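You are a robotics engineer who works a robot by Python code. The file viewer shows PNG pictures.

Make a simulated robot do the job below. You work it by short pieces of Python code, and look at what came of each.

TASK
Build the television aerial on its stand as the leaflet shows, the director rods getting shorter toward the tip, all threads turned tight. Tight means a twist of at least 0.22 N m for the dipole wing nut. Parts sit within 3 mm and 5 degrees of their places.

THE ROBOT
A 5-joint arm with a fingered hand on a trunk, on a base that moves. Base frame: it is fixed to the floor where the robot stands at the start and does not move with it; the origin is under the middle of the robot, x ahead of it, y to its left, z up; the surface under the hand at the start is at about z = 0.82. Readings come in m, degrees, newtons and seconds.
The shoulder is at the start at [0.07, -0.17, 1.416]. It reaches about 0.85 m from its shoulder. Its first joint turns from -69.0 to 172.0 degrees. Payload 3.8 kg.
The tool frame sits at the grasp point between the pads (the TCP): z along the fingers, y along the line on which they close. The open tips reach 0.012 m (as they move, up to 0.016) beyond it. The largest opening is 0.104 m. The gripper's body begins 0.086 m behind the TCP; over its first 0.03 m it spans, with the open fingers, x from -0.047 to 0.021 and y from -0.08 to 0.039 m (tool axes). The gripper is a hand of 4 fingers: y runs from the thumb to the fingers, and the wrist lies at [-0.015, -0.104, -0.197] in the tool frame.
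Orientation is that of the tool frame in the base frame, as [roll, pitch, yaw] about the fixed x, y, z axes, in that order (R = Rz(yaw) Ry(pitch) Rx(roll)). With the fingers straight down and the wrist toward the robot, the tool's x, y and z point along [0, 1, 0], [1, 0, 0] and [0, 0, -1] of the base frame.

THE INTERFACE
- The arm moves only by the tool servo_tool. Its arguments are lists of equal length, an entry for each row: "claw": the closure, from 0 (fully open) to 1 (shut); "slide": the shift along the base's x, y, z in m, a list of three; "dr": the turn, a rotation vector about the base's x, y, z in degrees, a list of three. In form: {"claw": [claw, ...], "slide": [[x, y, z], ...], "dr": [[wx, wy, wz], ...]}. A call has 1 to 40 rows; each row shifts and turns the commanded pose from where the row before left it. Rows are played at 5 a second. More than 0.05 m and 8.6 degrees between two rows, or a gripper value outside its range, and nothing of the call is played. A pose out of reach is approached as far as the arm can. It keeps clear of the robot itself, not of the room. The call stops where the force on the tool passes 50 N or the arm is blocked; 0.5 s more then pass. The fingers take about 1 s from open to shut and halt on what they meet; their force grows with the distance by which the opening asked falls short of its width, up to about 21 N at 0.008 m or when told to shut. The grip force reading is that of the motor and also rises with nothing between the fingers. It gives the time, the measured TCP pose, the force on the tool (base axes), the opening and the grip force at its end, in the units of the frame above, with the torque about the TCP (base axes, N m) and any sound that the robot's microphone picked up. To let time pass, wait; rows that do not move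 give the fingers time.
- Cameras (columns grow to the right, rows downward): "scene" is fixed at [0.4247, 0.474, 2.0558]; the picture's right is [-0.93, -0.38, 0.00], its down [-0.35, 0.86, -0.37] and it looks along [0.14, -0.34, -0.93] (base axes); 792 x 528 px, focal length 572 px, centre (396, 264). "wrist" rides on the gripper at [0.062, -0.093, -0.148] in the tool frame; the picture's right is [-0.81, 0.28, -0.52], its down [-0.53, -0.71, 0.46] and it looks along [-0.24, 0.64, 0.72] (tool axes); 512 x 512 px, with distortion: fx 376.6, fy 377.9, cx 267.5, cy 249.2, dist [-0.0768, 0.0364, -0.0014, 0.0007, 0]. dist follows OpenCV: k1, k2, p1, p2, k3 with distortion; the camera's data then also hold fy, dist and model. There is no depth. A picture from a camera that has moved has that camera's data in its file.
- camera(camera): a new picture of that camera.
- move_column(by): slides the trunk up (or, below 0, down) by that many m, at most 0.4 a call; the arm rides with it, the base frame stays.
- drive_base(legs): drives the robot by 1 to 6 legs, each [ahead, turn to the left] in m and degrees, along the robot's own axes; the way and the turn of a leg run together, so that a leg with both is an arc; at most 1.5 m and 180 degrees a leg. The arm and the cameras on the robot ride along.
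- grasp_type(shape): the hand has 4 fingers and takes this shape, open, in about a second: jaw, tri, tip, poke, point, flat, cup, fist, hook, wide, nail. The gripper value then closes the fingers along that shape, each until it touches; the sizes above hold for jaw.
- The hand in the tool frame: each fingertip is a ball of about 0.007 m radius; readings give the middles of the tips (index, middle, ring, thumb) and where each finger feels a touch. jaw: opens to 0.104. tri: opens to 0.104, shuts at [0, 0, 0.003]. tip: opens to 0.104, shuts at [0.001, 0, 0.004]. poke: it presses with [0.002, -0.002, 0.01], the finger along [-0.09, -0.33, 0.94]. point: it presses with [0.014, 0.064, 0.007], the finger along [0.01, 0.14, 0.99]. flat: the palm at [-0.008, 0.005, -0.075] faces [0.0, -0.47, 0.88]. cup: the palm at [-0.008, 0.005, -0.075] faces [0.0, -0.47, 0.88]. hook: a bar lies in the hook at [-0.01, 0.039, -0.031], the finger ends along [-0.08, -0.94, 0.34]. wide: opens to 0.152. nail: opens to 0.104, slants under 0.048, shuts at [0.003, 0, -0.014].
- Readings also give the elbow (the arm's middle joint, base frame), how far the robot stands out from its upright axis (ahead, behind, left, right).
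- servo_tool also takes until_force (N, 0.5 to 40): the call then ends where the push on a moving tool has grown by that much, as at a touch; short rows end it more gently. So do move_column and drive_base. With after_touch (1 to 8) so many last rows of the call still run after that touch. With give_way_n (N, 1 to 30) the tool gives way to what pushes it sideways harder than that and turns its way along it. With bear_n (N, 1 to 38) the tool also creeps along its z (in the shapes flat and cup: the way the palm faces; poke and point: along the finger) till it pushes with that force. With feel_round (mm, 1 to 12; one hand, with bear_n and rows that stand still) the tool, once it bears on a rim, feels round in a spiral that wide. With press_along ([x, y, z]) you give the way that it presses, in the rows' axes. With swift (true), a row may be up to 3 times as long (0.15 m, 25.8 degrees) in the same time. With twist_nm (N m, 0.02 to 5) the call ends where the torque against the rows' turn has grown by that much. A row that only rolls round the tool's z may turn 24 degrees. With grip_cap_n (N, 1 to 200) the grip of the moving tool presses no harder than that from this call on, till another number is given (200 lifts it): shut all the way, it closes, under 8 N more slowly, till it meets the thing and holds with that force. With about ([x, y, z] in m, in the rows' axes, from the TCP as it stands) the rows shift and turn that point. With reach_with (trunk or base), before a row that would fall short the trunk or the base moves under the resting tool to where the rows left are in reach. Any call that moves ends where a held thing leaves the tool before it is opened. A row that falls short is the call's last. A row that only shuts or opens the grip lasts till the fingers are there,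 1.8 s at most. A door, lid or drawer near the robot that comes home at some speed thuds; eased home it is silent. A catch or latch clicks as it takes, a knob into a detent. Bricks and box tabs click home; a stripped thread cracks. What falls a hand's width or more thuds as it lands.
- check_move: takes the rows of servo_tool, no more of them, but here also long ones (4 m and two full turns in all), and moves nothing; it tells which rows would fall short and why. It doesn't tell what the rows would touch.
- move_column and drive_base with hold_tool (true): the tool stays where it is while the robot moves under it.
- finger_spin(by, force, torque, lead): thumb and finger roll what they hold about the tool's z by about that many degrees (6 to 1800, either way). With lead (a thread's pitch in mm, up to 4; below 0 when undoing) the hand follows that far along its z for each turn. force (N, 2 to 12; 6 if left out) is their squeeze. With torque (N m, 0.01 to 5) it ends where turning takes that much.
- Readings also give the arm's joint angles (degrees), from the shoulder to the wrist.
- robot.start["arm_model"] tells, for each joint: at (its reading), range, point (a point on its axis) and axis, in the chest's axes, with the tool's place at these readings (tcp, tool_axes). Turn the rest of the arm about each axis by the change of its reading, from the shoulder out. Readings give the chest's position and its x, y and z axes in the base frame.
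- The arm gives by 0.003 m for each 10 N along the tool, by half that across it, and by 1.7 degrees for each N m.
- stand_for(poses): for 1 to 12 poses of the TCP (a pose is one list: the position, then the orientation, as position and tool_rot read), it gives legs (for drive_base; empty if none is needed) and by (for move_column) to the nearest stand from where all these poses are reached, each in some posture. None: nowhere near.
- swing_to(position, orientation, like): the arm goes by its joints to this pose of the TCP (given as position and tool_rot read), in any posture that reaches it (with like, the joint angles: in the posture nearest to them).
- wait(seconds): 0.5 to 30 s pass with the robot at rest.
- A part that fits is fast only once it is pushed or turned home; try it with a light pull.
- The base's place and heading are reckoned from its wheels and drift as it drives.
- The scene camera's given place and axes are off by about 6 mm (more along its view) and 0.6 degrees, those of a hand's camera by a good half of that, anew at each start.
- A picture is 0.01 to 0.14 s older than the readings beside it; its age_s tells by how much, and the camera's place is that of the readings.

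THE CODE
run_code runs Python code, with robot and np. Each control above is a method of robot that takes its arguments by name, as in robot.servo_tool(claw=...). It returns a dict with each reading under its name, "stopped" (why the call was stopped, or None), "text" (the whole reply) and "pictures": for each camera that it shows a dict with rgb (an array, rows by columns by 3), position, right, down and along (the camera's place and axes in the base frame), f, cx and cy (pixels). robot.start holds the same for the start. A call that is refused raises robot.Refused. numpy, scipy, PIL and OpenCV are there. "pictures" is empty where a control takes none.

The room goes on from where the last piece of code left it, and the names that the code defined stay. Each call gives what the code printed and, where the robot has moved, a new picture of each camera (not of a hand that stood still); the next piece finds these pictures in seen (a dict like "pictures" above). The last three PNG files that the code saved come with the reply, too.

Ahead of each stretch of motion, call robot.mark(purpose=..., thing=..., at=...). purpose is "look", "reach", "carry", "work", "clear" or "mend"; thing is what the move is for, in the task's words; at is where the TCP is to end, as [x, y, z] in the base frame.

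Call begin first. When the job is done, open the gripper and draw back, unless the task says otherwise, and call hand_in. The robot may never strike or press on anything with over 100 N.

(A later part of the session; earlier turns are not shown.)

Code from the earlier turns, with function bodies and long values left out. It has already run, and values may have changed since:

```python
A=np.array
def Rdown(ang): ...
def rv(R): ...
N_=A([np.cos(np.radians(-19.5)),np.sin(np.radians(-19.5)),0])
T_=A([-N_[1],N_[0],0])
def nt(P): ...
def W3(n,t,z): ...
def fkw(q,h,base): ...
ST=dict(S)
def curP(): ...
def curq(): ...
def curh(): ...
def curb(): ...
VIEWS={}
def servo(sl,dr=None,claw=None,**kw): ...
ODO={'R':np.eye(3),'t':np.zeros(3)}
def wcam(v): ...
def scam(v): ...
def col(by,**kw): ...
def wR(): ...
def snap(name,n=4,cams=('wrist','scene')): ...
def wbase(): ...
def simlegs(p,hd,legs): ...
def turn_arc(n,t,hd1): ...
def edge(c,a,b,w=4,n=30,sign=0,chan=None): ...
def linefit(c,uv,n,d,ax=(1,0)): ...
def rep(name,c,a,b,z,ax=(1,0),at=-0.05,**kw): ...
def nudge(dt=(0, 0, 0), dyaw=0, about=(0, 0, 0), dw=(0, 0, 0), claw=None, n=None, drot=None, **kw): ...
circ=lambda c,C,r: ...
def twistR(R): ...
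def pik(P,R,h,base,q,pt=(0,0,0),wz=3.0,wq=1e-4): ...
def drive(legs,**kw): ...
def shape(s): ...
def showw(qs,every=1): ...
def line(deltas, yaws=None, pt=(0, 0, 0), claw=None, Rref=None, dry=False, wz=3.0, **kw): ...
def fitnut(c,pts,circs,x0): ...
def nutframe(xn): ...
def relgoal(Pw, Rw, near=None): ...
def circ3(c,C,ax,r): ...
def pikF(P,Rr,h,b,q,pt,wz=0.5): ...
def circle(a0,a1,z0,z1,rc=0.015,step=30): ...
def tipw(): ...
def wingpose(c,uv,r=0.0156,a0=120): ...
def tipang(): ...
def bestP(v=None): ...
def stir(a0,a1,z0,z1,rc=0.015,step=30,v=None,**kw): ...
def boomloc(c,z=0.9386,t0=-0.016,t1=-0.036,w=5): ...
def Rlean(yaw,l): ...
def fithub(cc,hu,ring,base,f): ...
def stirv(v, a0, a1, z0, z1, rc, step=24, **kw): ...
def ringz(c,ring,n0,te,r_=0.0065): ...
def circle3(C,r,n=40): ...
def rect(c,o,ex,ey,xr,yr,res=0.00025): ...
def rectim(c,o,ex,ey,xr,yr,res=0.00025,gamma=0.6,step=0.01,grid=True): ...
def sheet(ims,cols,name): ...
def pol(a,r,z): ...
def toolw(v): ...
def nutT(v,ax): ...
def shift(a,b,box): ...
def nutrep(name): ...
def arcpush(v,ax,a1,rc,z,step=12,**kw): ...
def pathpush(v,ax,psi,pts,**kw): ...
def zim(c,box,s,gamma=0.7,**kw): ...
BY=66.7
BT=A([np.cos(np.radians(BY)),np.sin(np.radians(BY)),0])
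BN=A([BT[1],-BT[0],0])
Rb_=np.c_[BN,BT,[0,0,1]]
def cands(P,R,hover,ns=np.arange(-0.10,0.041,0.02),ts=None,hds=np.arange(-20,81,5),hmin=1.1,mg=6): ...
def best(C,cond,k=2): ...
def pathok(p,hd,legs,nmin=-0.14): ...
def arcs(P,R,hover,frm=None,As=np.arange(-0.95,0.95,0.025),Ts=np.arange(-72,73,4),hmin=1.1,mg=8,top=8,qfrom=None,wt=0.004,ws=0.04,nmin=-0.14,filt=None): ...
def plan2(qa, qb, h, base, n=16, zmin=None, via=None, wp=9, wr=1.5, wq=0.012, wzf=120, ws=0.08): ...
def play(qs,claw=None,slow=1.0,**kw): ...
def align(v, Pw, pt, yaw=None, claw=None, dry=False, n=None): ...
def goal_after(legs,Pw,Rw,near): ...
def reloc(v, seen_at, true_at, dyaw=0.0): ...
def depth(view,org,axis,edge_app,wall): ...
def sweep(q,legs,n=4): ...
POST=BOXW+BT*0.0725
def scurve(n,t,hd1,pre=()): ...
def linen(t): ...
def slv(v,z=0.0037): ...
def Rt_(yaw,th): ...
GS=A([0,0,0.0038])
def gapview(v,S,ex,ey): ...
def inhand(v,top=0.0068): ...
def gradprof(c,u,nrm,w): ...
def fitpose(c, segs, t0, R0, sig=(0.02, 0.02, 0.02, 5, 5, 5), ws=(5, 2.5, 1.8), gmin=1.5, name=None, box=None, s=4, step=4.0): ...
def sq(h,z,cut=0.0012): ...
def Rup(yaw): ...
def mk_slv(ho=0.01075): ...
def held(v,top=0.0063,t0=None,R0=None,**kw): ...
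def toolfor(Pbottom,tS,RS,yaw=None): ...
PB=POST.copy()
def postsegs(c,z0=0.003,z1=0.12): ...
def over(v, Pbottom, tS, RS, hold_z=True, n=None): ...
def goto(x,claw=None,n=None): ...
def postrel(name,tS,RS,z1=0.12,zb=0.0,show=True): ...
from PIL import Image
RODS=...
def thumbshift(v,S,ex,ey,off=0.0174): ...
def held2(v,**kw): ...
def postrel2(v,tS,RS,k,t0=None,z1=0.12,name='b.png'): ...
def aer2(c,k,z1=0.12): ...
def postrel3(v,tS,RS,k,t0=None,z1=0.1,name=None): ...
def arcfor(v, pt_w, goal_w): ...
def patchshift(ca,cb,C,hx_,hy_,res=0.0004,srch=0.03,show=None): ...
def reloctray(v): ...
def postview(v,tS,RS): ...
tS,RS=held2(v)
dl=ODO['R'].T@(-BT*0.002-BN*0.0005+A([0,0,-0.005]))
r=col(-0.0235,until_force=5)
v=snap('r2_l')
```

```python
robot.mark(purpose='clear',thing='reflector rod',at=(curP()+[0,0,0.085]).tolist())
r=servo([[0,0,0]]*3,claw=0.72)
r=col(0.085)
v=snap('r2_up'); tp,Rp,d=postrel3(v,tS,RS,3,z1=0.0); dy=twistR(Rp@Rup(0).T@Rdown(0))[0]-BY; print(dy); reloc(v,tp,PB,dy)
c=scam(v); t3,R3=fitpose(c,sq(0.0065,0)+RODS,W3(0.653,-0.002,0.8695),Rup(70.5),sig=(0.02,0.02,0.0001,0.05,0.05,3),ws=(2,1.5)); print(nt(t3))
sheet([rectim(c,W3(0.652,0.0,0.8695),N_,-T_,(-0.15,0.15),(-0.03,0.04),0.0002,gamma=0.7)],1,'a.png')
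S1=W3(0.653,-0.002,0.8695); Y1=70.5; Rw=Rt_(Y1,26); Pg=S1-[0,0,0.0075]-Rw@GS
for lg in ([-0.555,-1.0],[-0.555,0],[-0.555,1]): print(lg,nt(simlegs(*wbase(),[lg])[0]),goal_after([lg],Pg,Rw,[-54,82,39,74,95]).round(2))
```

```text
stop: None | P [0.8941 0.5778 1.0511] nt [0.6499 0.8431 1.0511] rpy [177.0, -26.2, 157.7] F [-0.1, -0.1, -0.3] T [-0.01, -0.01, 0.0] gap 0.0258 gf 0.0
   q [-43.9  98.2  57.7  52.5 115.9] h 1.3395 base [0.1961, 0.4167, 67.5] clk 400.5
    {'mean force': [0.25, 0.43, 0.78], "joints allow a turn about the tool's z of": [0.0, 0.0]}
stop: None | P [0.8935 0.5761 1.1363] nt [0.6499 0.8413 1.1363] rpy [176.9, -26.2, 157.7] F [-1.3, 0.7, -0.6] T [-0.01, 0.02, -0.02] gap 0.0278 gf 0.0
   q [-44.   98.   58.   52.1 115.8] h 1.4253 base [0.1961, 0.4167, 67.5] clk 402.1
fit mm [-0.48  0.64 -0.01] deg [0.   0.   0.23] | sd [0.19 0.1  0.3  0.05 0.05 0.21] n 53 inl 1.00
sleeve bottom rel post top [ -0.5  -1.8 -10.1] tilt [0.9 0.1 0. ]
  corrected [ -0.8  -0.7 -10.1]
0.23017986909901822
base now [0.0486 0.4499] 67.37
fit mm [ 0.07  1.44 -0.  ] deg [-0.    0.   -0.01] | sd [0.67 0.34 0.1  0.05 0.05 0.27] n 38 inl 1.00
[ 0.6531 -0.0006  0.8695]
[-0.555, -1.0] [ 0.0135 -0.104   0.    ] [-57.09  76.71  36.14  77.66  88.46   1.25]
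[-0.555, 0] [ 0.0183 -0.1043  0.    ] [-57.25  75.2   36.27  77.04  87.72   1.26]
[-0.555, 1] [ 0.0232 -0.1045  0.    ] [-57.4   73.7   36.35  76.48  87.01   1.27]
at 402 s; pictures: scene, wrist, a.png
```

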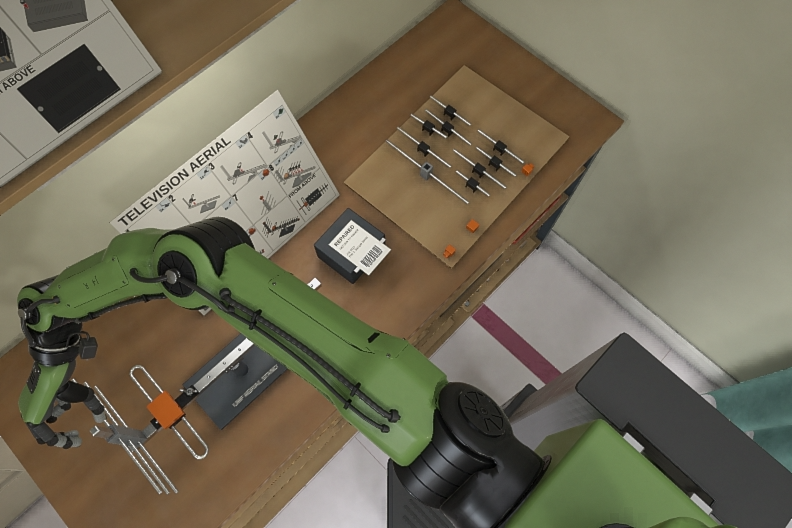

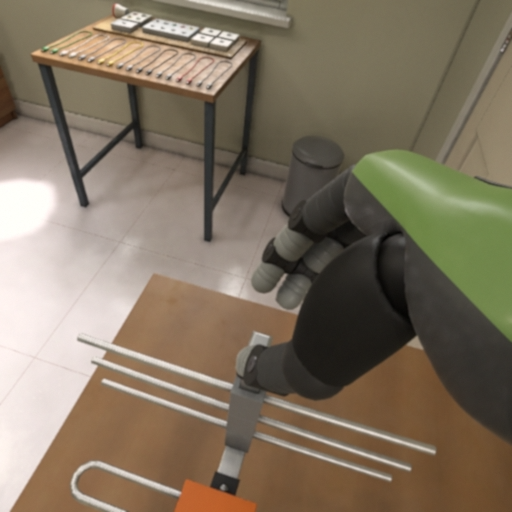

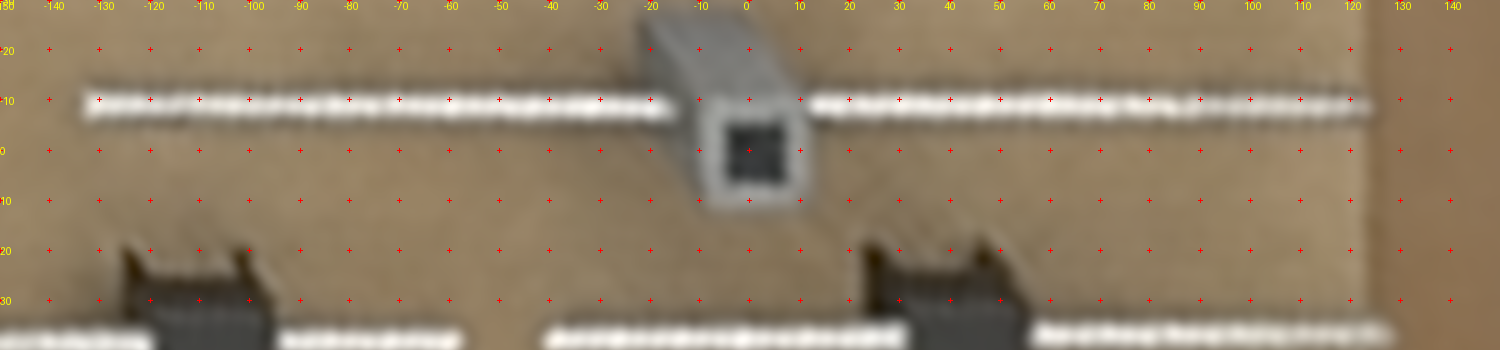

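```python
S1=W3(0.653,-0.0006,0.8695); Y1=70.5; ex=N_; ey=T_; Rw=Rt_(Y1,26); Pg=S1-[0,0,0.007]-Rw@GS
robot.mark(purpose='reach',thing='reflector rod',at=Pg.tolist())
r=drive([[-0.553,-0.5]])
v=snap('r3_a'); reloctray(v)
x=goal_after([],Pg-N_*0.001,Rw,[-54,82,39,74,95]); print(x)
```

```text
stop: None | P [0.6705 0.038  1.1365] nt [0.6194 0.2596 1.1365] rpy [177.0, -26.1, 156.7] F [-0.1, -0.5, 0.7] T [0.03, -0.02, 0.0] gap 0.0278 gf 0.0
   q [-44.   98.1  57.9  52.2 115.8] h 1.4259 base [-0.0243, -0.1103, 66.5] clk 405.7
   base by wheels [ 0.0087 -0.1213] hd 66.3 | by command [ 0.016  -0.1021] hd 66.9
  patch [0.63 0.27] shift [-0.5 21.7] score 0.97
  patch [0.646 0.763] shift [-2.6 20.4] score 0.97
base now [ 0.0148 -0.1211] 66.62
[-56.5709  77.5788  38.2506  75.3012  89.6357   1.257 ]
at 406 s; pictures: scene, wrist
```

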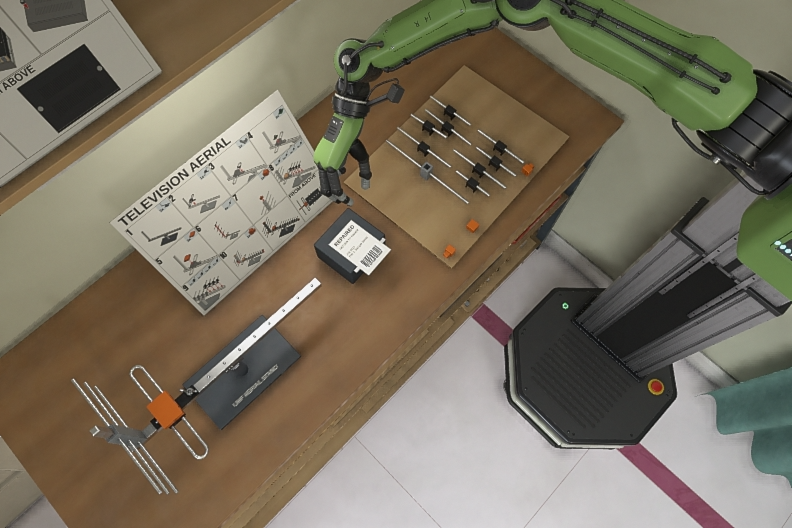

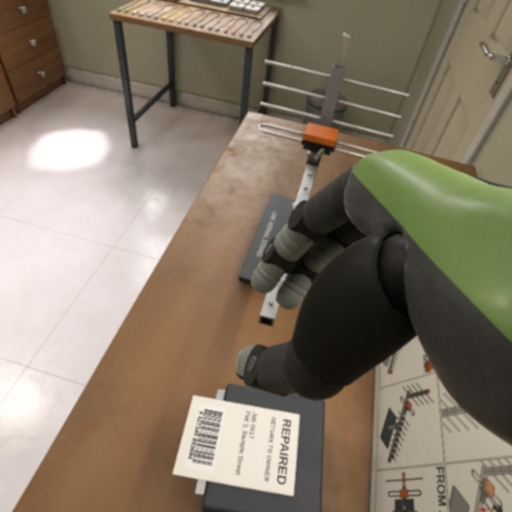

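```python
x=goal_after([],Pg+N_*0.002-T_*0.002,Rw,[-54,82,39,74,95]); print(x)
r=play(plan2(curq(),x[:5],curh(),curb(),zmin=1.0),claw=0.70)
r=col(x[5]+0.022-curh())
v=snap('r3_b'); c=wcam(v)
gapview(v,S1,ex,ey)
```

```text
[-56.5118  77.7112  37.1379  76.4013  89.7801   1.2527]
stop: None | P [ 0.6158 -0.2143  1.0398] nt [0.652  0.0036 1.0398] rpy [-179.9, -26.2, 160.2] F [0.0, 0.8, -0.1] T [0.02, -0.01, -0.02] gap 0.0298 gf 0.0
   q [-56.5  78.   37.4  76.2  90.1] h 1.4256 base [-0.0243, -0.1102, 66.5] clk 408.1
    {"joints allow a turn about the tool's z of": [0.0, 0.0]}
stop: None | P [ 0.6164 -0.2134  0.8895] nt [0.6523 0.0046 0.8895] rpy [-179.9, -26.3, 160.2] F [-0.1, 0.7, -0.3] T [-0.04, -0.01, -0.03] gap 0.0298 gf 0.0
   q [-56.4  78.   37.2  76.5  90.1] h 1.2752 base [-0.0243, -0.1102, 66.5] clk 410.4
tips rel sleeve top [[-0.0031, 0.0249, 0.0201], [0.0117, 0.0235, 0.0134], [0.0043, -0.0222, 0.0182]]
at 410 s; pictures: scene, wrist, a.png
```

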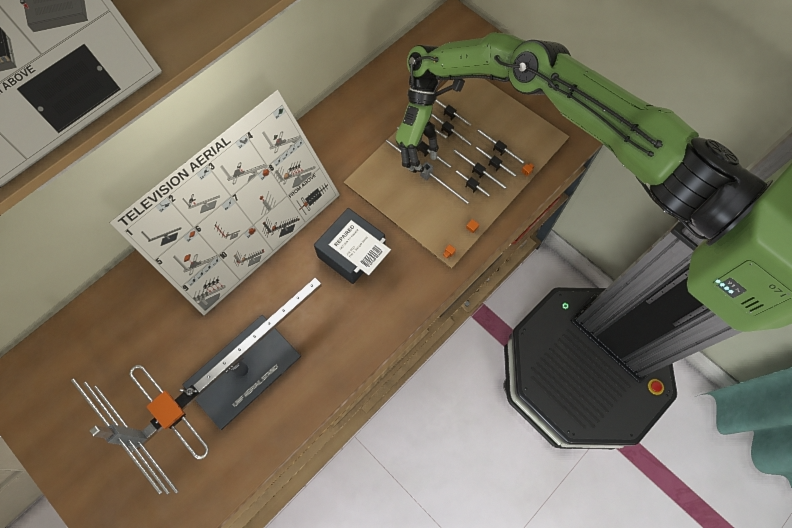

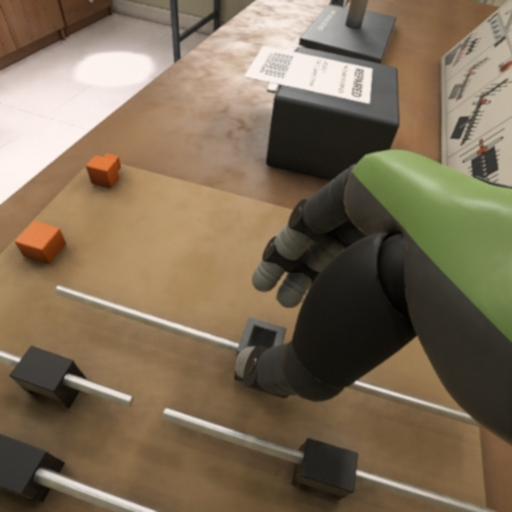

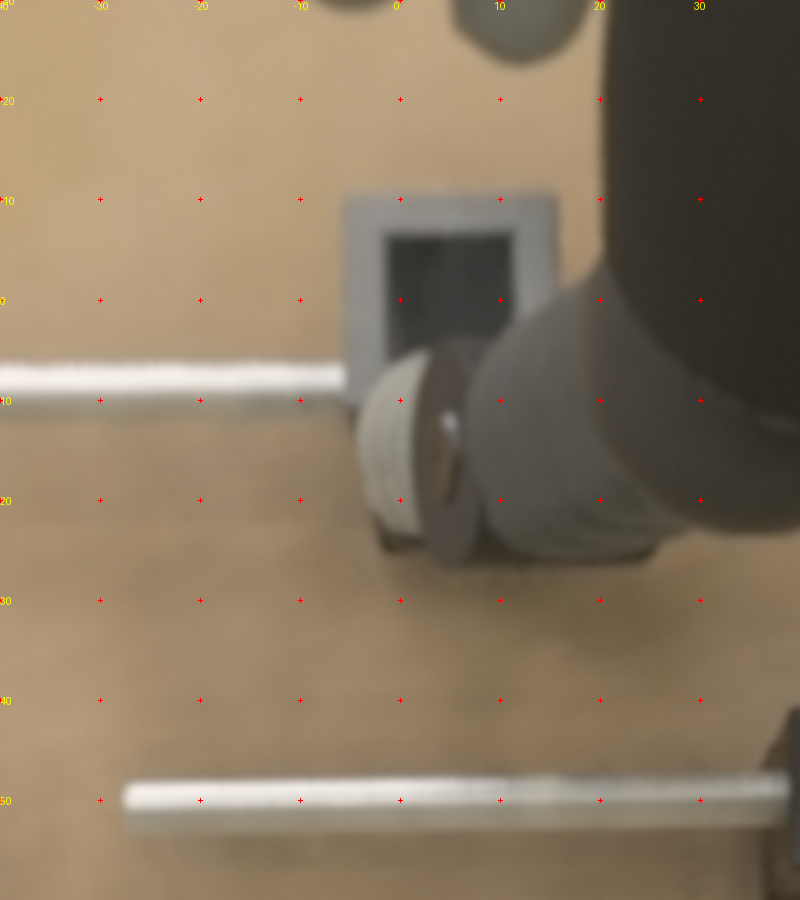

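```python
reloc(v,S1+N_*0.005+T_*0.0001,S1)
r=col(-0.0245,until_force=3)
r=servo([[0,0,0]]*3,claw=[0.82,1,1],grip_cap_n=12)
print(ST['fingertips'],ST['touch'])
v=snap('r3_e'); tS,RS=held2(v); gapview(v,S1,ex,ey)
```

```text
base now [ 0.0107 -0.121 ] 66.62
stop: None | P [ 0.6169 -0.2138  0.8661] nt [0.6529 0.0044 0.8661] rpy [-179.9, -26.0, 160.1] F [0.1, 0.3, 0.7] T [-0.04, 0.0, -0.02] gap 0.0298 gf 0.1
   q [-56.4  77.9  37.5  76.   90. ] h 1.2533 base [-0.0243, -0.1102, 66.5] clk 412.3
stop: None | P [ 0.6172 -0.2131  0.8647] nt [0.6529 0.0051 0.8647] rpy [-179.9, -26.2, 160.3] F [0.2, 0.1, -0.1] T [-0.01, 0.05, -0.03] gap 0.0189 gf 12.3
   q [-56.4  78.   37.2  76.5  90.1] h 1.2499 base [-0.0243, -0.1102, 66.5] clk 413.6
    {'mean force': [0.11, 0.19, 0.01], 'touch': [[0.0092, 0.0117, 0.0039], [-0.0091, 0.0114, 0.0042], None, [0.0, -0.011, 0.0031]], "joints allow a turn about the tool's z of": [0.0, 0.0]}
[[0.0084, 0.0145, 0.0041], [-0.0091, 0.0165, 0.0046], [-0.0251, -0.0067, -0.0621], [-0.0005, -0.0162, 0.0033]] [[0.0092, 0.0117, 0.0039], [-0.0091, 0.0114, 0.0042], None, [0.0, -0.011, 0.0031]]
94    in hand: top [0.6 0.9 6.3] tilt [-0.5  0.8  0.9]
94    in hand: top [0.6 0.9 6.3] tilt [-0.5  0.8  0.9]
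94    in hand: top [0.6 0.9 6.3] tilt [-0.5  0.8  0.9]
94    in hand: top [0.6 0.9 6.4] tilt [-0.5  0.8  0.9]
fit mm [ 0.   -0.03  0.05] deg [0.01 0.01 0.  ] | sd [0.07 0.13 0.19 0.23 0.39 0.22] n 100 inl 0.93
   in hand: top [0.6 0.9 6.4] tilt [-0.5  0.8  0.9]
tips rel sleeve top [[-0.0073, 0.0164, -0.0043], [0.0082, 0.0184, -0.0125], [0.0011, -0.0143, -0.0076]]
at 414 s; pictures: scene, wrist, a.png
```

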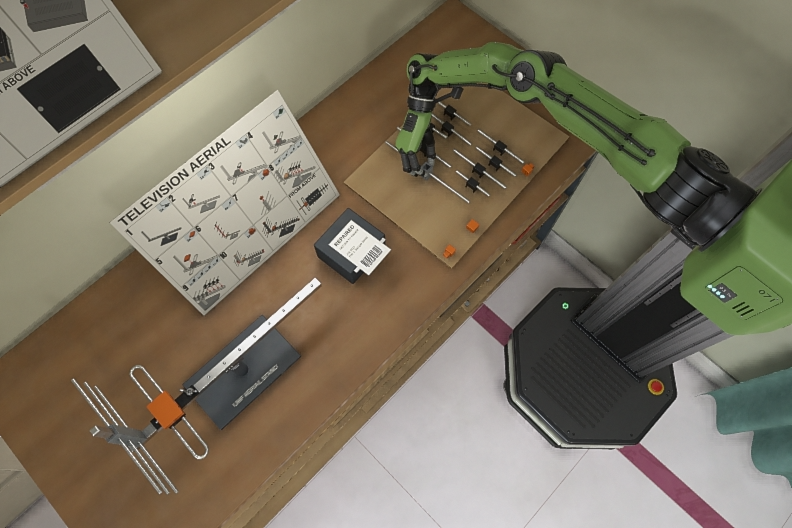

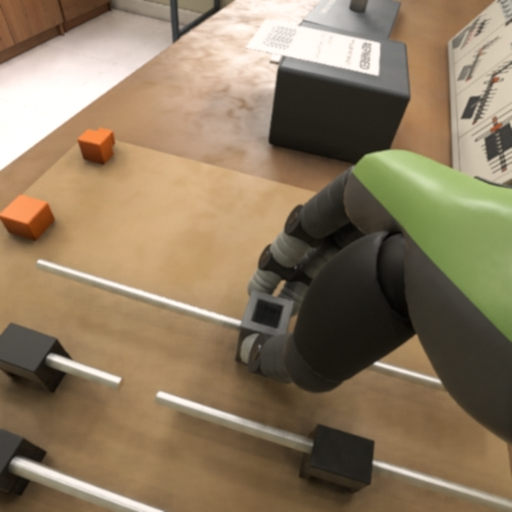

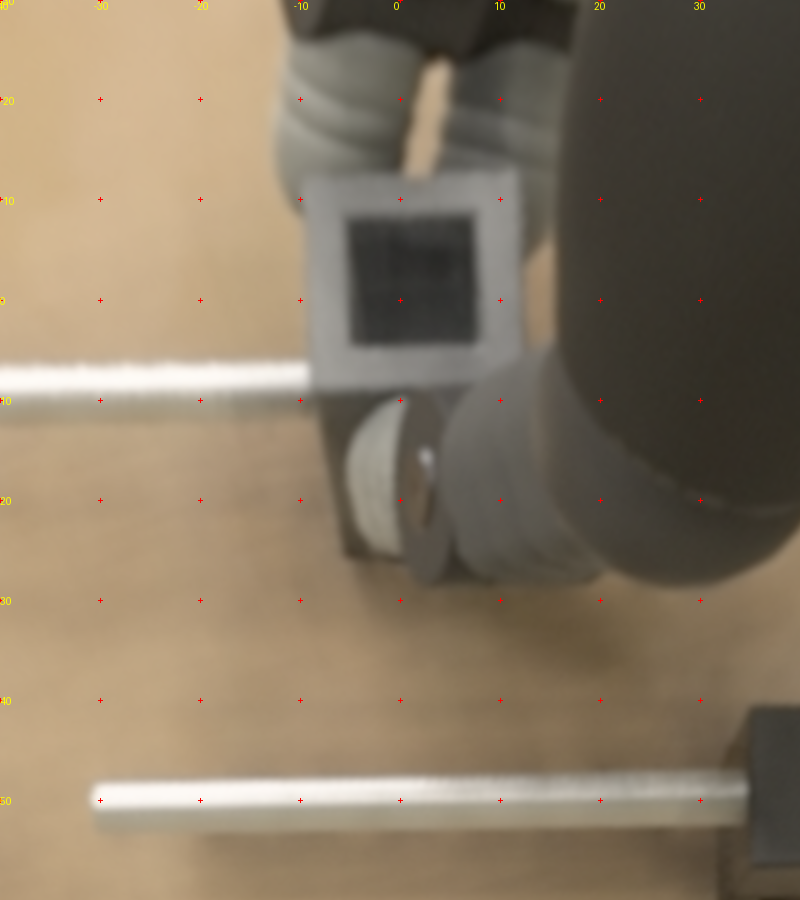

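```python
Pw,Rw=toolfor(POST+[0,0,0.012],tS,RS)
robot.mark(purpose='carry',thing='reflector rod',at=Pw.tolist())
r=col(1.447-curh())
v=snap('r3_f'); tS,RS=held2(v)
Pw,Rw=toolfor(POST+[0,0,0.012],tS,RS)
for a in (0.56,0.57,0.58,0.59):
    print(a,goal_after([[a,0.6]],Pw,Rw,[-45.5,100.5,57,53,115.5]).round(3),nt(simlegs(*wbase(),[[a,0.6]])[0]))
```

```text
stop: None | P [ 0.6175 -0.2139  1.0607] nt [0.6535 0.0045 1.0607] rpy [-179.9, -26.4, 160.3] F [0.4, 0.0, -0.6] T [0.0, 0.03, 0.0] gap 0.019 gf 12.2
   q [-56.4  78.1  37.   76.9  90.3] h 1.4452 base [-0.0243, -0.1102, 66.5] clk 416.4
    {'touch': [[0.0085, 0.0107, 0.004], [-0.0086, 0.0108, 0.0039], None, [-0.0002, -0.0111, 0.0028]]}
96    in hand: top [0.6 0.9 6.3] tilt [-0.1  1.5  1.2]
96    in hand: top [0.6 0.9 6.4] tilt [-0.1  1.5  1.2]
96    in hand: top [0.6 0.9 6.4] tilt [-0.1  1.5  1.2]
96    in hand: top [0.6 0.9 6.4] tilt [-0.1  1.5  1.2]
fit mm [ 0.   -0.04  0.06] deg [0.01 0.01 0.01] | sd [0.06 0.13 0.19 0.23 0.36 0.2 ] n 100 inl 0.96
   in hand: top [0.6 0.9 6.4] tilt [-0.1  1.5  1.2]
0.56 [-45.963 101.56   58.132  50.531 118.949   1.443] [0.047  0.4396 0.    ]
0.57 [-46.501  99.99   58.825  49.738 117.292   1.457] [0.0477 0.4496 0.    ]
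0.58 [-47.015  98.474  59.391  49.089 115.693   1.469] [0.0483 0.4596 0.    ]
0.59 [-47.509  97.004  59.848  48.566 114.144   1.481] [0.0489 0.4696 0.    ]
at 416 s; pictures: scene, wrist
```

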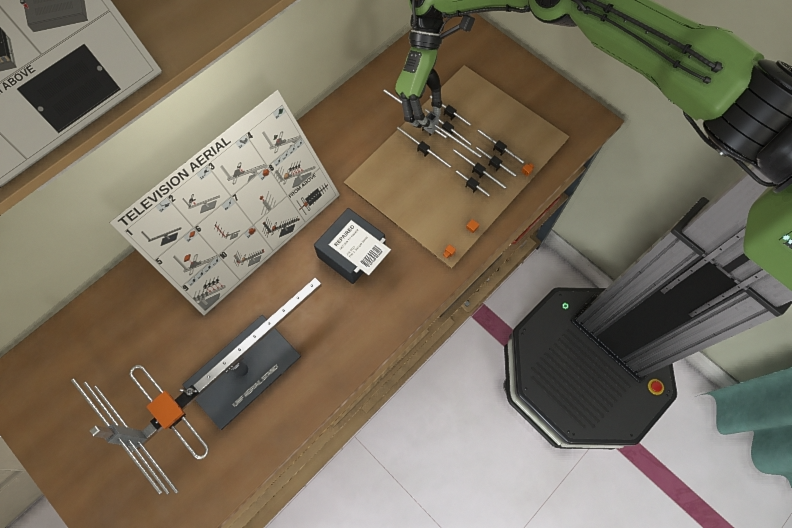

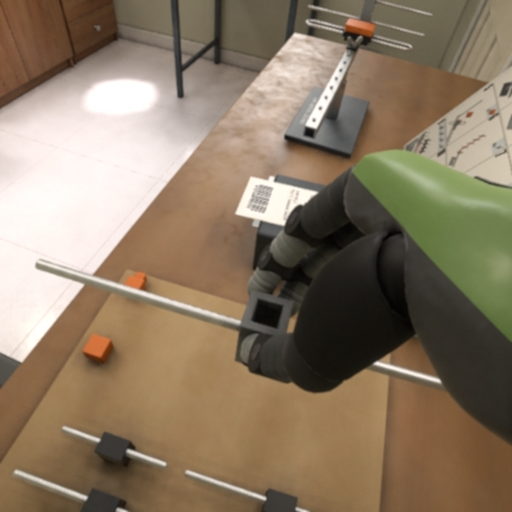

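```python
legs=[[0.561,0.1]]
x=goal_after(legs,Pw,Rw,[-45.5,100.5,57,53,115.5]); print(x)
r=play(plan2(curq(),x[:5],curh(),curb(),zmin=1.05))
r=drive(legs)
v=snap('r3_g'); tS,RS=held2(v)
c=wcam(v)
d0=patchshift(wcam(VIEWS['r2_up']),c,PB+Rb_@A([0,-0.04,0.01]),0.04,0.02,res=0.0003)
tp,Rp,d=postrel3(v,tS,RS,3,t0=PB+d0,name='b.png',z1=0.0)
```

```text
[-45.8534 102.0239  59.2742  49.7521 119.0593   1.4427]
stop: None | P [0.6722 0.0566 1.1627] nt [0.6148 0.2777 1.1627] rpy [180.0, -24.0, 155.0] F [0.2, 0.6, -0.8] T [0.01, 0.01, -0.01] gap 0.019 gf 11.9
   q [-46.1 102.1  59.8  48.8 118.8] h 1.449 base [-0.0243, -0.1102, 66.5] clk 419.0
    {'touch': [[0.0097, 0.0112, 0.0045], [-0.0092, 0.0106, 0.0031], None, [0.0005, -0.0113, 0.0029]], "joints allow a turn about the tool's z of": [0.0, 0.0]}
stop: None | P [0.8904 0.5736 1.1613] nt [0.6479 0.8379 1.1613] rpy [-180.0, -24.0, 155.8] F [0.4, 0.6, 0.3] T [-0.04, 0.03, 0.02] gap 0.019 gf 12.2
   q [-46.1 102.1  59.8  48.9 118.7] h 1.4489 base [0.188, 0.3967, 67.2] clk 422.0
    {'touch': [[0.0091, 0.0108, 0.0038], [-0.0092, 0.0109, 0.0033], None, [0.0, -0.0112, 0.0036]]}
   base by wheels [0.0444 0.436 ] hd 67.3 | by command [0.0482 0.4402] hd 66.7
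93    in hand: top [0.1 0.7 6.3] tilt [ 0.6 -0.  -1. ]
88    in hand: top [0.1 0.7 6.3] tilt [ 0.7  0.  -0.9]
85    in hand: top [0.1 0.8 6.2] tilt [ 3.6  0.9 -1.5]
84    in hand: top [0.1 0.7 6.3] tilt [ 1.5  0.4 -0.5]
fit mm [-0.01 -0.    0.01] deg [0.1  0.03 0.08] | sd [0.07 0.13 0.19 0.23 0.37 0.21] n 101 inl 0.87
   in hand: top [0.1 0.7 6.3] tilt [ 0.7  0.  -0.9]
  patch [0.648 0.795] shift [ 2.9 -1.9] score 0.80
fit mm [-0.14  1.04  0.01] deg [0.   0.   0.03] | sd [0.2  0.1  0.29 0.05 0.05 0.21] n 55 inl 1.00
sleeve bottom rel post top [-1.4 -1.7 13.8] tilt [ 0.5 -2.  -2. ]
  corrected [-1.7 -0.6 13.8]
at 422 s; pictures: scene, wrist, b.png
```

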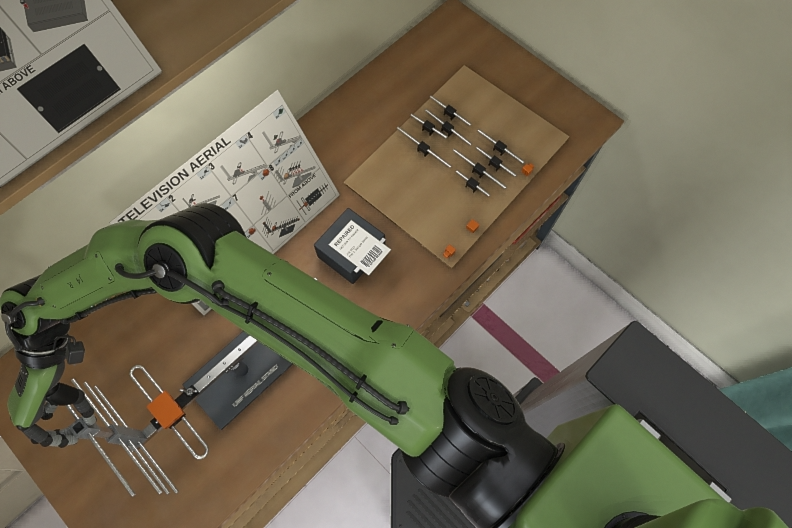

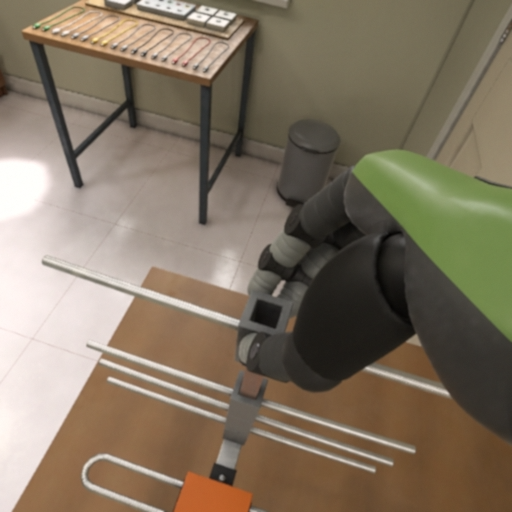

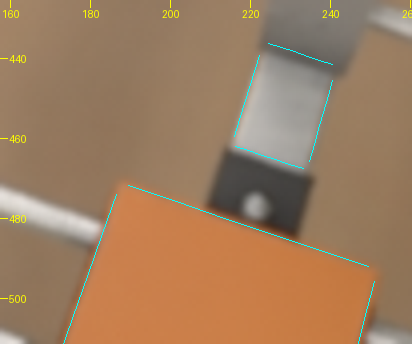

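```python
held(v,t0=tS,R0=RS,name='b.png'); postview(v,tS,RS)
dy=twistR(Rp@Rup(0).T@Rdown(0))[0]-BY; reloc(v,tp,PB,dy)
x=over(v,POST+[0,0,0.01],tS,RS); print(x,curq())
```

```text
fit mm [ 0.   -0.    0.01] deg [0.03 0.01 0.02] | sd [0.07 0.13 0.19 0.23 0.37 0.21] n 101 inl 0.87
   in hand: top [0.1 0.7 6.3] tilt [ 0.7  0.  -0.9]
base now [0.0449 0.4425] 66.68
shift [ 0.003   0.001  -0.0038] turn [-0.5  2.   2. ]
h goal 1.4163151523096669 rise of the hand 0.02878662948136057
[-45.3075 103.8542  55.5276  56.2202 120.4994   1.4163] [-46.1 102.1  59.8  48.9 118.7]
at 422 s; pictures: b.png, a.png
```

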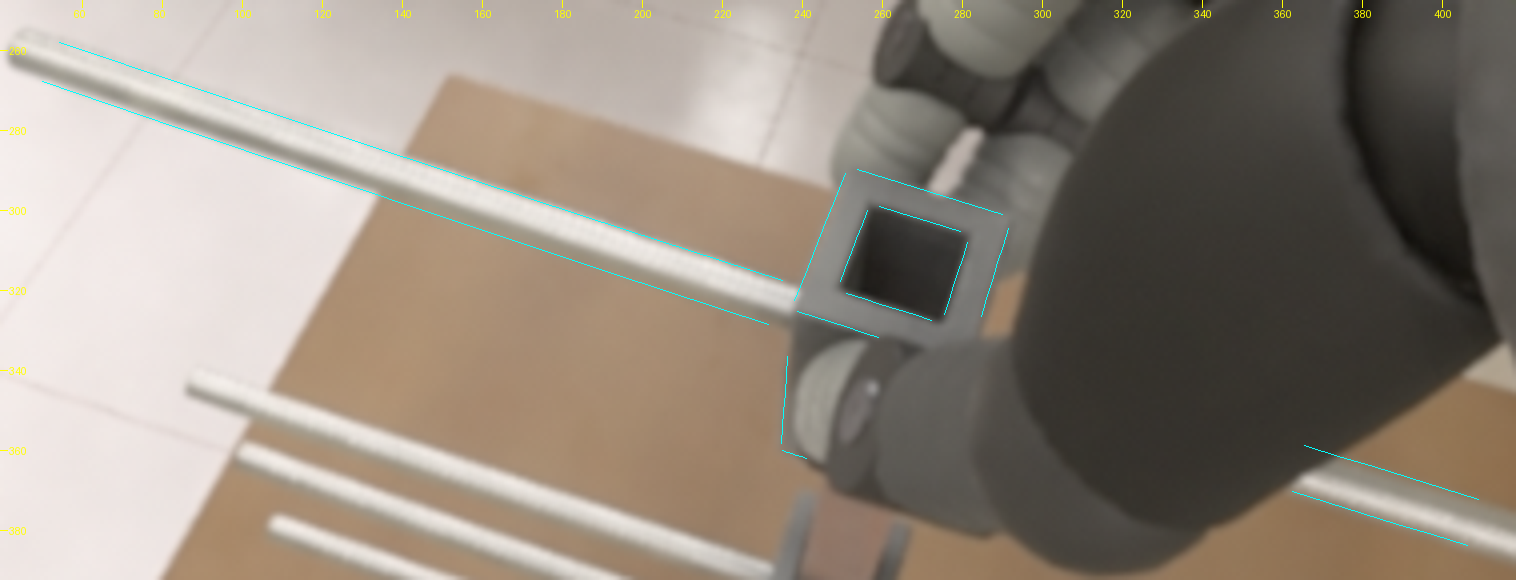

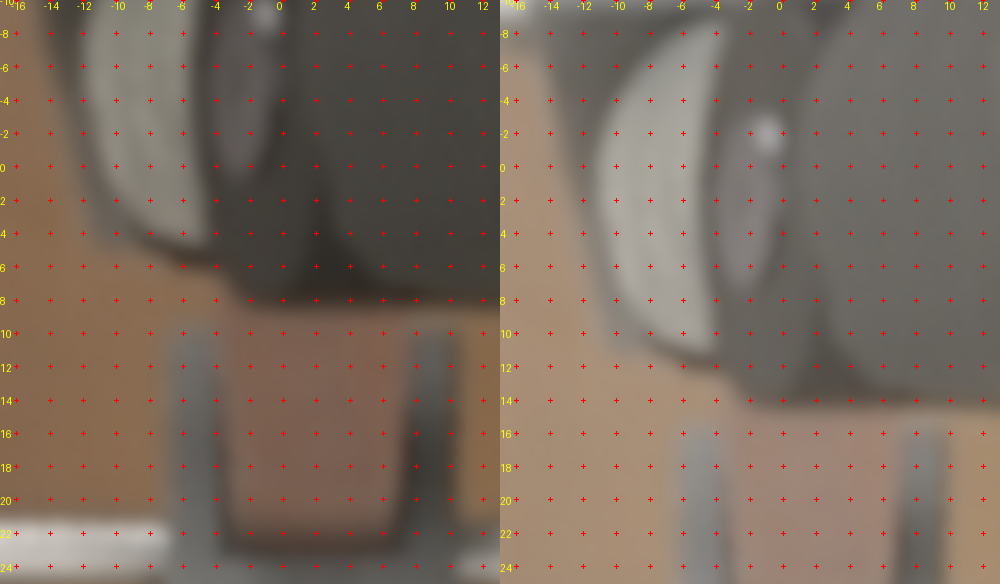

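```python
pt=tS+RS@A([0,0,-0.04])
for dz in (0.004,0,-0.005):
    dl=ODO['R'].T@(BT*0.0004+BN*0.002+A([0,0,dz]))
    Q=line([dl*s for s in (0.5,1)],yaws=[0.8,1.6],pt=pt,dry=True); print(dz,np.degrees(rv(fkw(Q[-1],curh(),curb())[1]@fkw(Q[0],curh(),curb())[1].T))@Rb_)
```

```text
yaw/lean [(np.float64(65.9), np.float64(24.0)), (np.float64(66.7), np.float64(23.6)), (np.float64(67.4), np.float64(23.2)), (np.float64(67.4), np.float64(23.2))] max dq 0.6
0.004 [ 0.19   -0.8062  1.5428]
yaw/lean [(np.float64(65.9), np.float64(24.0)), (np.float64(66.6), np.float64(23.4)), (np.float64(67.4), np.float64(22.7)), (np.float64(67.4), np.float64(22.7))] max dq 0.9
0 [ 0.3092 -1.3357  1.5056]
yaw/lean [(np.float64(65.9), np.float64(24.0)), (np.float64(66.6), np.float64(23.0)), (np.float64(67.4), np.float64(22.0)), (np.float64(67.4), np.float64(22.0))] max dq 1.2
-0.005 [ 0.4578 -2.0223  1.4579]
at 422 s; pictures: none, as the robot has not moved
```

```python
rise=nudge(dw=BT*0.0003+BN*0.0019); print(rise)
v=snap('r3_h'); tp,Rp,d=postrel3(v,tS,RS,3,z1=0.0); postview(v,tS,RS)
```

```text
stop: None | P [0.8912 0.5721 1.1645] nt [0.6491 0.8368 1.1645] rpy [179.9, -24.1, 155.9] F [-0.2, -0.4, -0.8] T [-0.03, 0.02, 0.03] gap 0.019 gf 12.2
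   q [-46.  102.2  59.3  49.4 118.9] h 1.4497 base [0.1901, 0.3976, 67.1] clk 423.4
    {'touch': [[0.0092, 0.0116, 0.0042], [-0.0094, 0.0106, 0.0023], None, [0.0006, -0.011, 0.0031]], "joints allow a turn about the tool's z of": [0.0, 0.0]}
0.0026693361563834284
fit mm [-1.87  1.03  0.  ] deg [ 0.    0.   -0.03] | sd [0.2  0.11 0.29 0.05 0.05 0.2 ] n 57 inl 1.00
sleeve bottom rel post top [ 0.2 -3.7 18. ] tilt [ 0.7 -2.  -2.1]
  corrected [-0.1 -2.6 18. ]
at 423 s; pictures: scene, wrist, a.png
```

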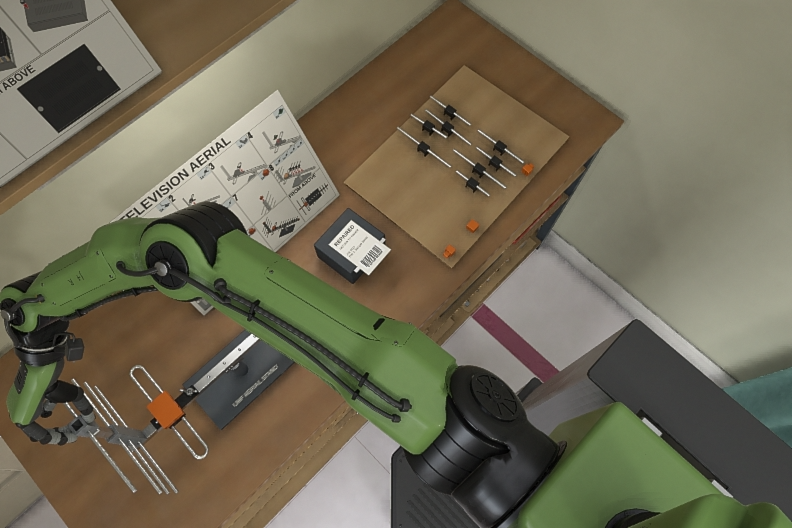

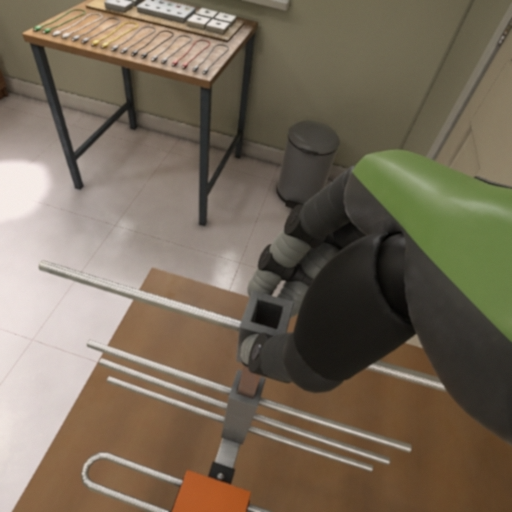

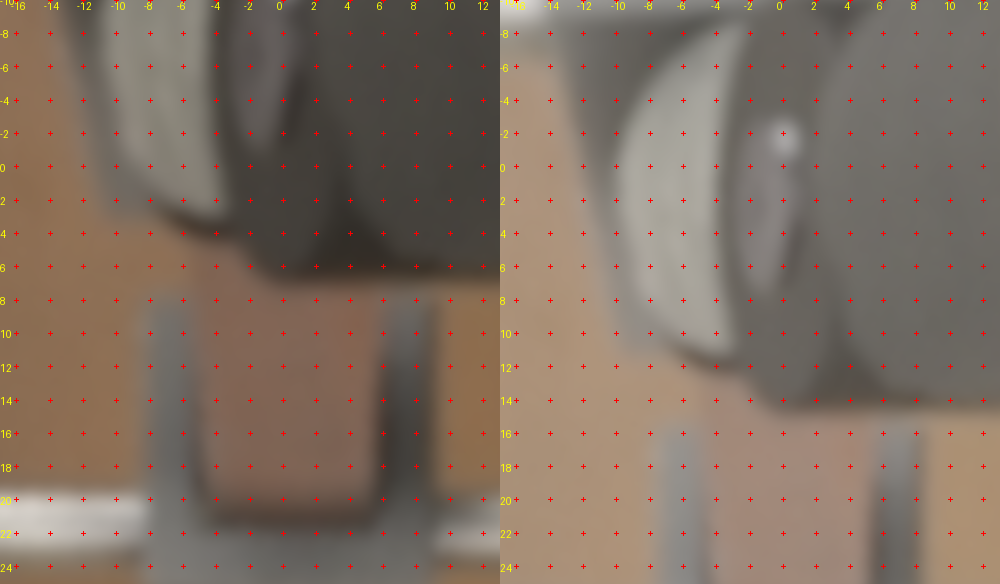

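```python
tS,RS=held2(v); tp,Rp,d=postrel3(v,tS,RS,3,z1=0.0)
dy=twistR(Rp@Rup(0).T@Rdown(0))[0]-BY; reloc(v,tp,PB,dy)
r=drive([[-d[1],0]])
v=snap('r3_i'); tS,RS=held2(v); tp,Rp,d=postrel3(v,tS,RS,3,z1=0.0); postview(v,tS,RS)
```

```text
94    in hand: top [0.6 0.5 6.4] tilt [ 1.  -0.2  0.5]
93    in hand: top [0.6 0.5 6.3] tilt [ 1.  -0.2  0.5]
88    in hand: top [0.6 0.6 6.3] tilt [2.1 0.  1.1]
87    in hand: top [0.6 0.6 6.3] tilt [2.  0.  1.1]
fit mm [-0.02  0.03 -0.03] deg [1.13 0.24 0.59] | sd [0.07 0.13 0.19 0.24 0.39 0.21] n 100 inl 0.88
   in hand: top [0.6 0.6 6.3] tilt [2.1 0.  1.1]
fit mm [-1.87  1.03  0.  ] deg [ 0.    0.   -0.03] | sd [0.2  0.11 0.29 0.05 0.05 0.2 ] n 57 inl 1.00
sleeve bottom rel post top [ 0.7 -2.9 18. ] tilt [ 2.1 -2.  -0.1]
  corrected [ 0.4 -1.8 18. ]
base now [0.047  0.4375] 66.68
stop: None | P [0.8909 0.5735 1.1654] nt [0.6484 0.838  1.1654] rpy [179.9, -24.1, 155.9] F [0.1, -0.8, -0.4] T [0.0, -0.01, 0.06] gap 0.019 gf 12.0
   q [-46.  102.3  59.3  49.4 118.9] h 1.4498 base [0.1932, 0.3987, 67.0] clk 424.3
    {'touch': [[0.0086, 0.0111, 0.0034], [-0.0092, 0.0112, 0.0031], None, [0.0001, -0.0106, 0.0032]]}
   base by wheels [0.0477 0.4407] hd 66.7 | by command [0.0472 0.4393] hd 66.7
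91    in hand: top [0.6 0.5 6.3] tilt [ 1.1 -0.2  0.5]
88    in hand: top [0.6 0.6 6.3] tilt [2.2 0.1 1.1]
88    in hand: top [0.6 0.6 6.3] tilt [2.2 0.1 1.1]
87    in hand: top [0.6 0.6 6.3] tilt [2.1 0.1 1.1]
fit mm [ 0.   -0.02  0.04] deg [0.03 0.   0.  ] | sd [0.07 0.13 0.19 0.24 0.39 0.21] n 100 inl 0.91
   in hand: top [0.6 0.5 6.4] tilt [ 1.1 -0.2  0.5]
fit mm [-1.14 -0.13  0.  ] deg [0.   0.   0.11] | sd [0.2  0.1  0.29 0.05 0.05 0.21] n 55 inl 1.00
sleeve bottom rel post top [ 0.7 -1.3 18. ] tilt [ 1.1 -2.1 -0.7]
  corrected [ 0.4 -0.2 18. ]
at 424 s; pictures: scene, wrist, a.png
```

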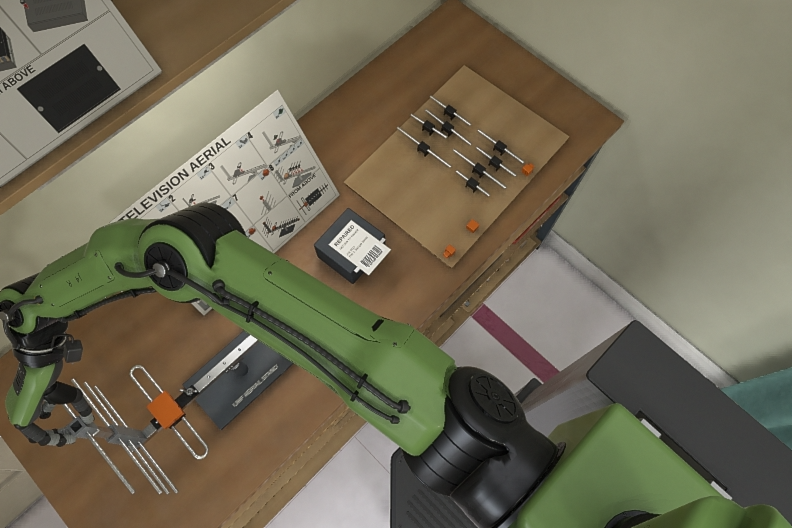

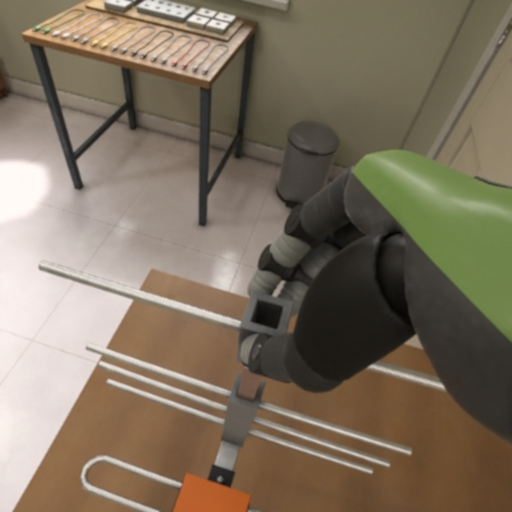

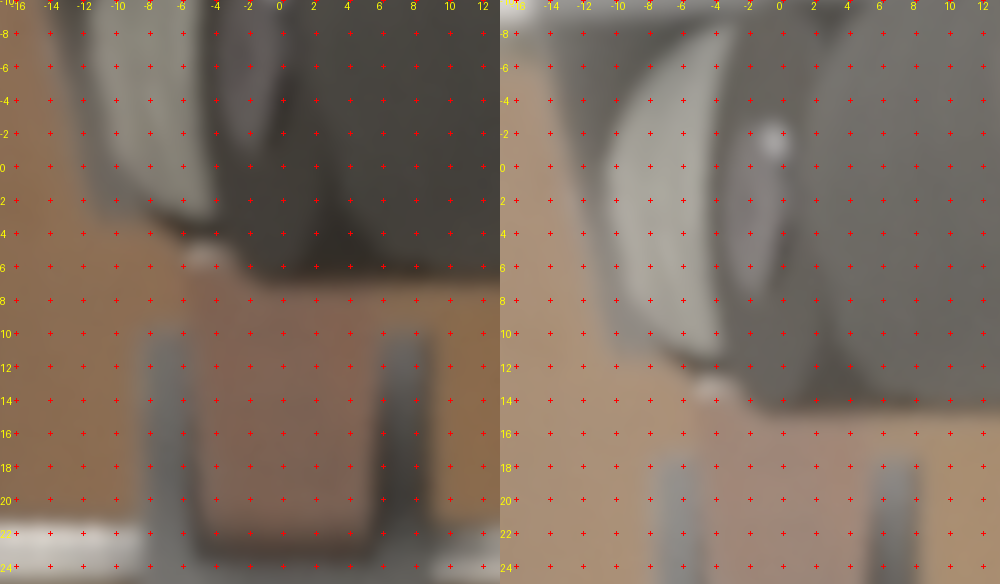

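```python
r=col(-0.076,until_force=5); print(r.get('heard'))
v=snap('r3_k')
```

```text
stop: the force on the tool changed by as much as was asked; the commanded pose is now the measured one | P [0.8917 0.5751 1.0927] nt [0.6486 0.8398 1.0927] rpy [-180.0, -24.2, 155.9] F [1.8, 1.6, 0.0] T [0.01, 0.01, 0.0] gap 0.0173 gf 11.6
   q [-45.9 102.3  59.1  49.7 119. ] h 1.3767 base [0.1932, 0.3987, 67.0] clk 429.5
    {'touch': [[0.008, 0.0113, 0.0044], [-0.0087, 0.0121, 0.0032], None, [0.0, -0.0097, 0.0029]]}
None
at 429 s; pictures: scene, wrist
```

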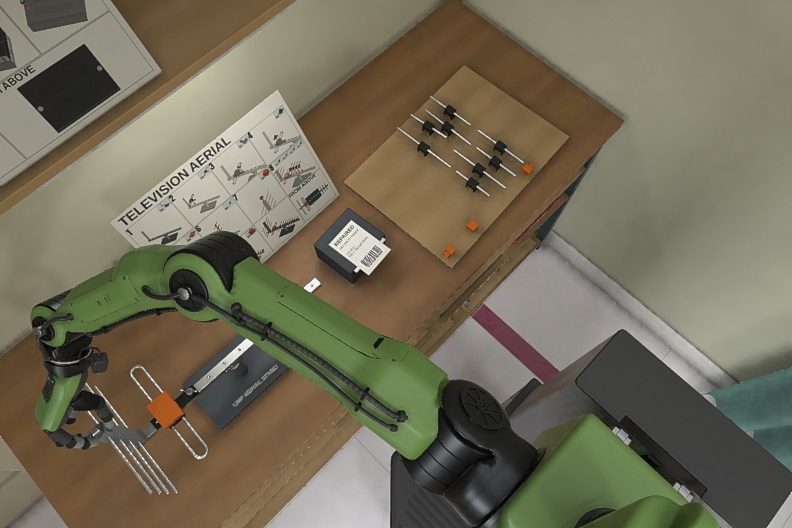

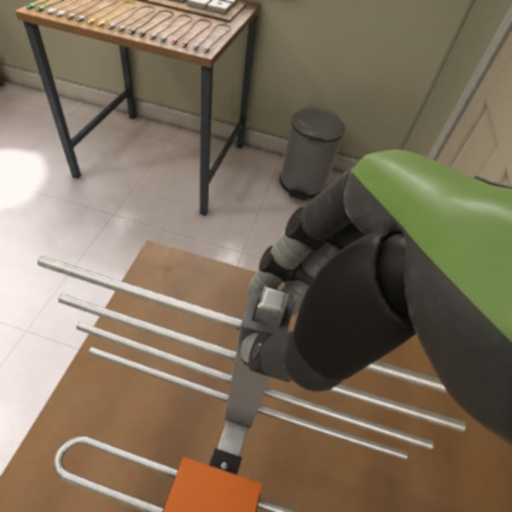

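```python
robot.mark(purpose='clear',thing='reflector rod',at=(curP()+[0,0,0.045]).tolist())
r=servo([[0,0,0]]*3,claw=0.68)
r=col(0.045)
v=snap('r3_up'); tp,Rp,d=postrel3(v,tS,RS,4,z1=0.0); dy=twistR(Rp@Rup(0).T@Rdown(0))[0]-BY; print(dy); reloc(v,tp,PB,dy)
VIEWS['r3_e']['odo']=dict(VIEWS['r3_b']['odo']); VIEWS['r3_f']['odo']=dict(VIEWS['r3_b']['odo'])
ims=[]
for nm,(u,w) in (('r3_b',(40,242)),('r3_e',(28,216)),('r3_f',(98,348)),('r1_f',(55,435))):
    a=VIEWS[nm]['wrist']['rgb']; ims.append(Image.fromarray(a).crop((u-32,w-32,u+32,w+32)).resize((448,448),Image.BICUBIC))
for nm,(u,w) in (('r3_b',(104,170)),('r1_d',(30,218)),('r2_d',(64,184)),('r1_f',(98,352))):
    a=VIEWS[nm]['wrist']['rgb']; ims.append(Image.fromarray(a).crop((u-32,w-32,u+32,w+32)).resize((448,448),Image.BICUBIC))
sheet(ims,4,'a.png')
```

```text
stop: None | P [0.8916 0.5746 1.0924] nt [0.6487 0.8393 1.0924] rpy [180.0, -24.1, 155.8] F [0.3, -0.3, 0.6] T [0.01, 0.01, -0.02] gap 0.0346 gf 0.2
   q [-46.  102.3  59.1  49.6 119. ] h 1.3767 base [0.1932, 0.3987, 67.0] clk 431.6
    {'mean force': [0.6, 0.44, -0.12], "joints allow a turn about the tool's z of": [0.0, 0.0]}
stop: None | P [0.8917 0.5739 1.137 ] nt [0.649  0.8386 1.137 ] rpy [180.0, -24.1, 155.8] F [-0.4, -0.2, -0.2] T [-0.01, 0.01, -0.03] gap 0.0346 gf 0.0
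   q [-46.1 102.2  59.2  49.5 118.8] h 1.4216 base [0.1932, 0.3987, 67.0] clk 432.8
fit mm [ 0.56 -0.36 -0.02] deg [ 0.  0. -0.] | sd [0.19 0.1  0.29 0.05 0.05 0.19] n 58 inl 1.00
sleeve bottom rel post top [  1.1  -1.9 -11.1] tilt [ 1.  -2.2 -0.6]
  corrected [  0.8  -0.8 -11.1]
-0.003654228724371933
base now [0.0457 0.4405] 66.69
at 433 s; pictures: scene, wrist, a.png
```

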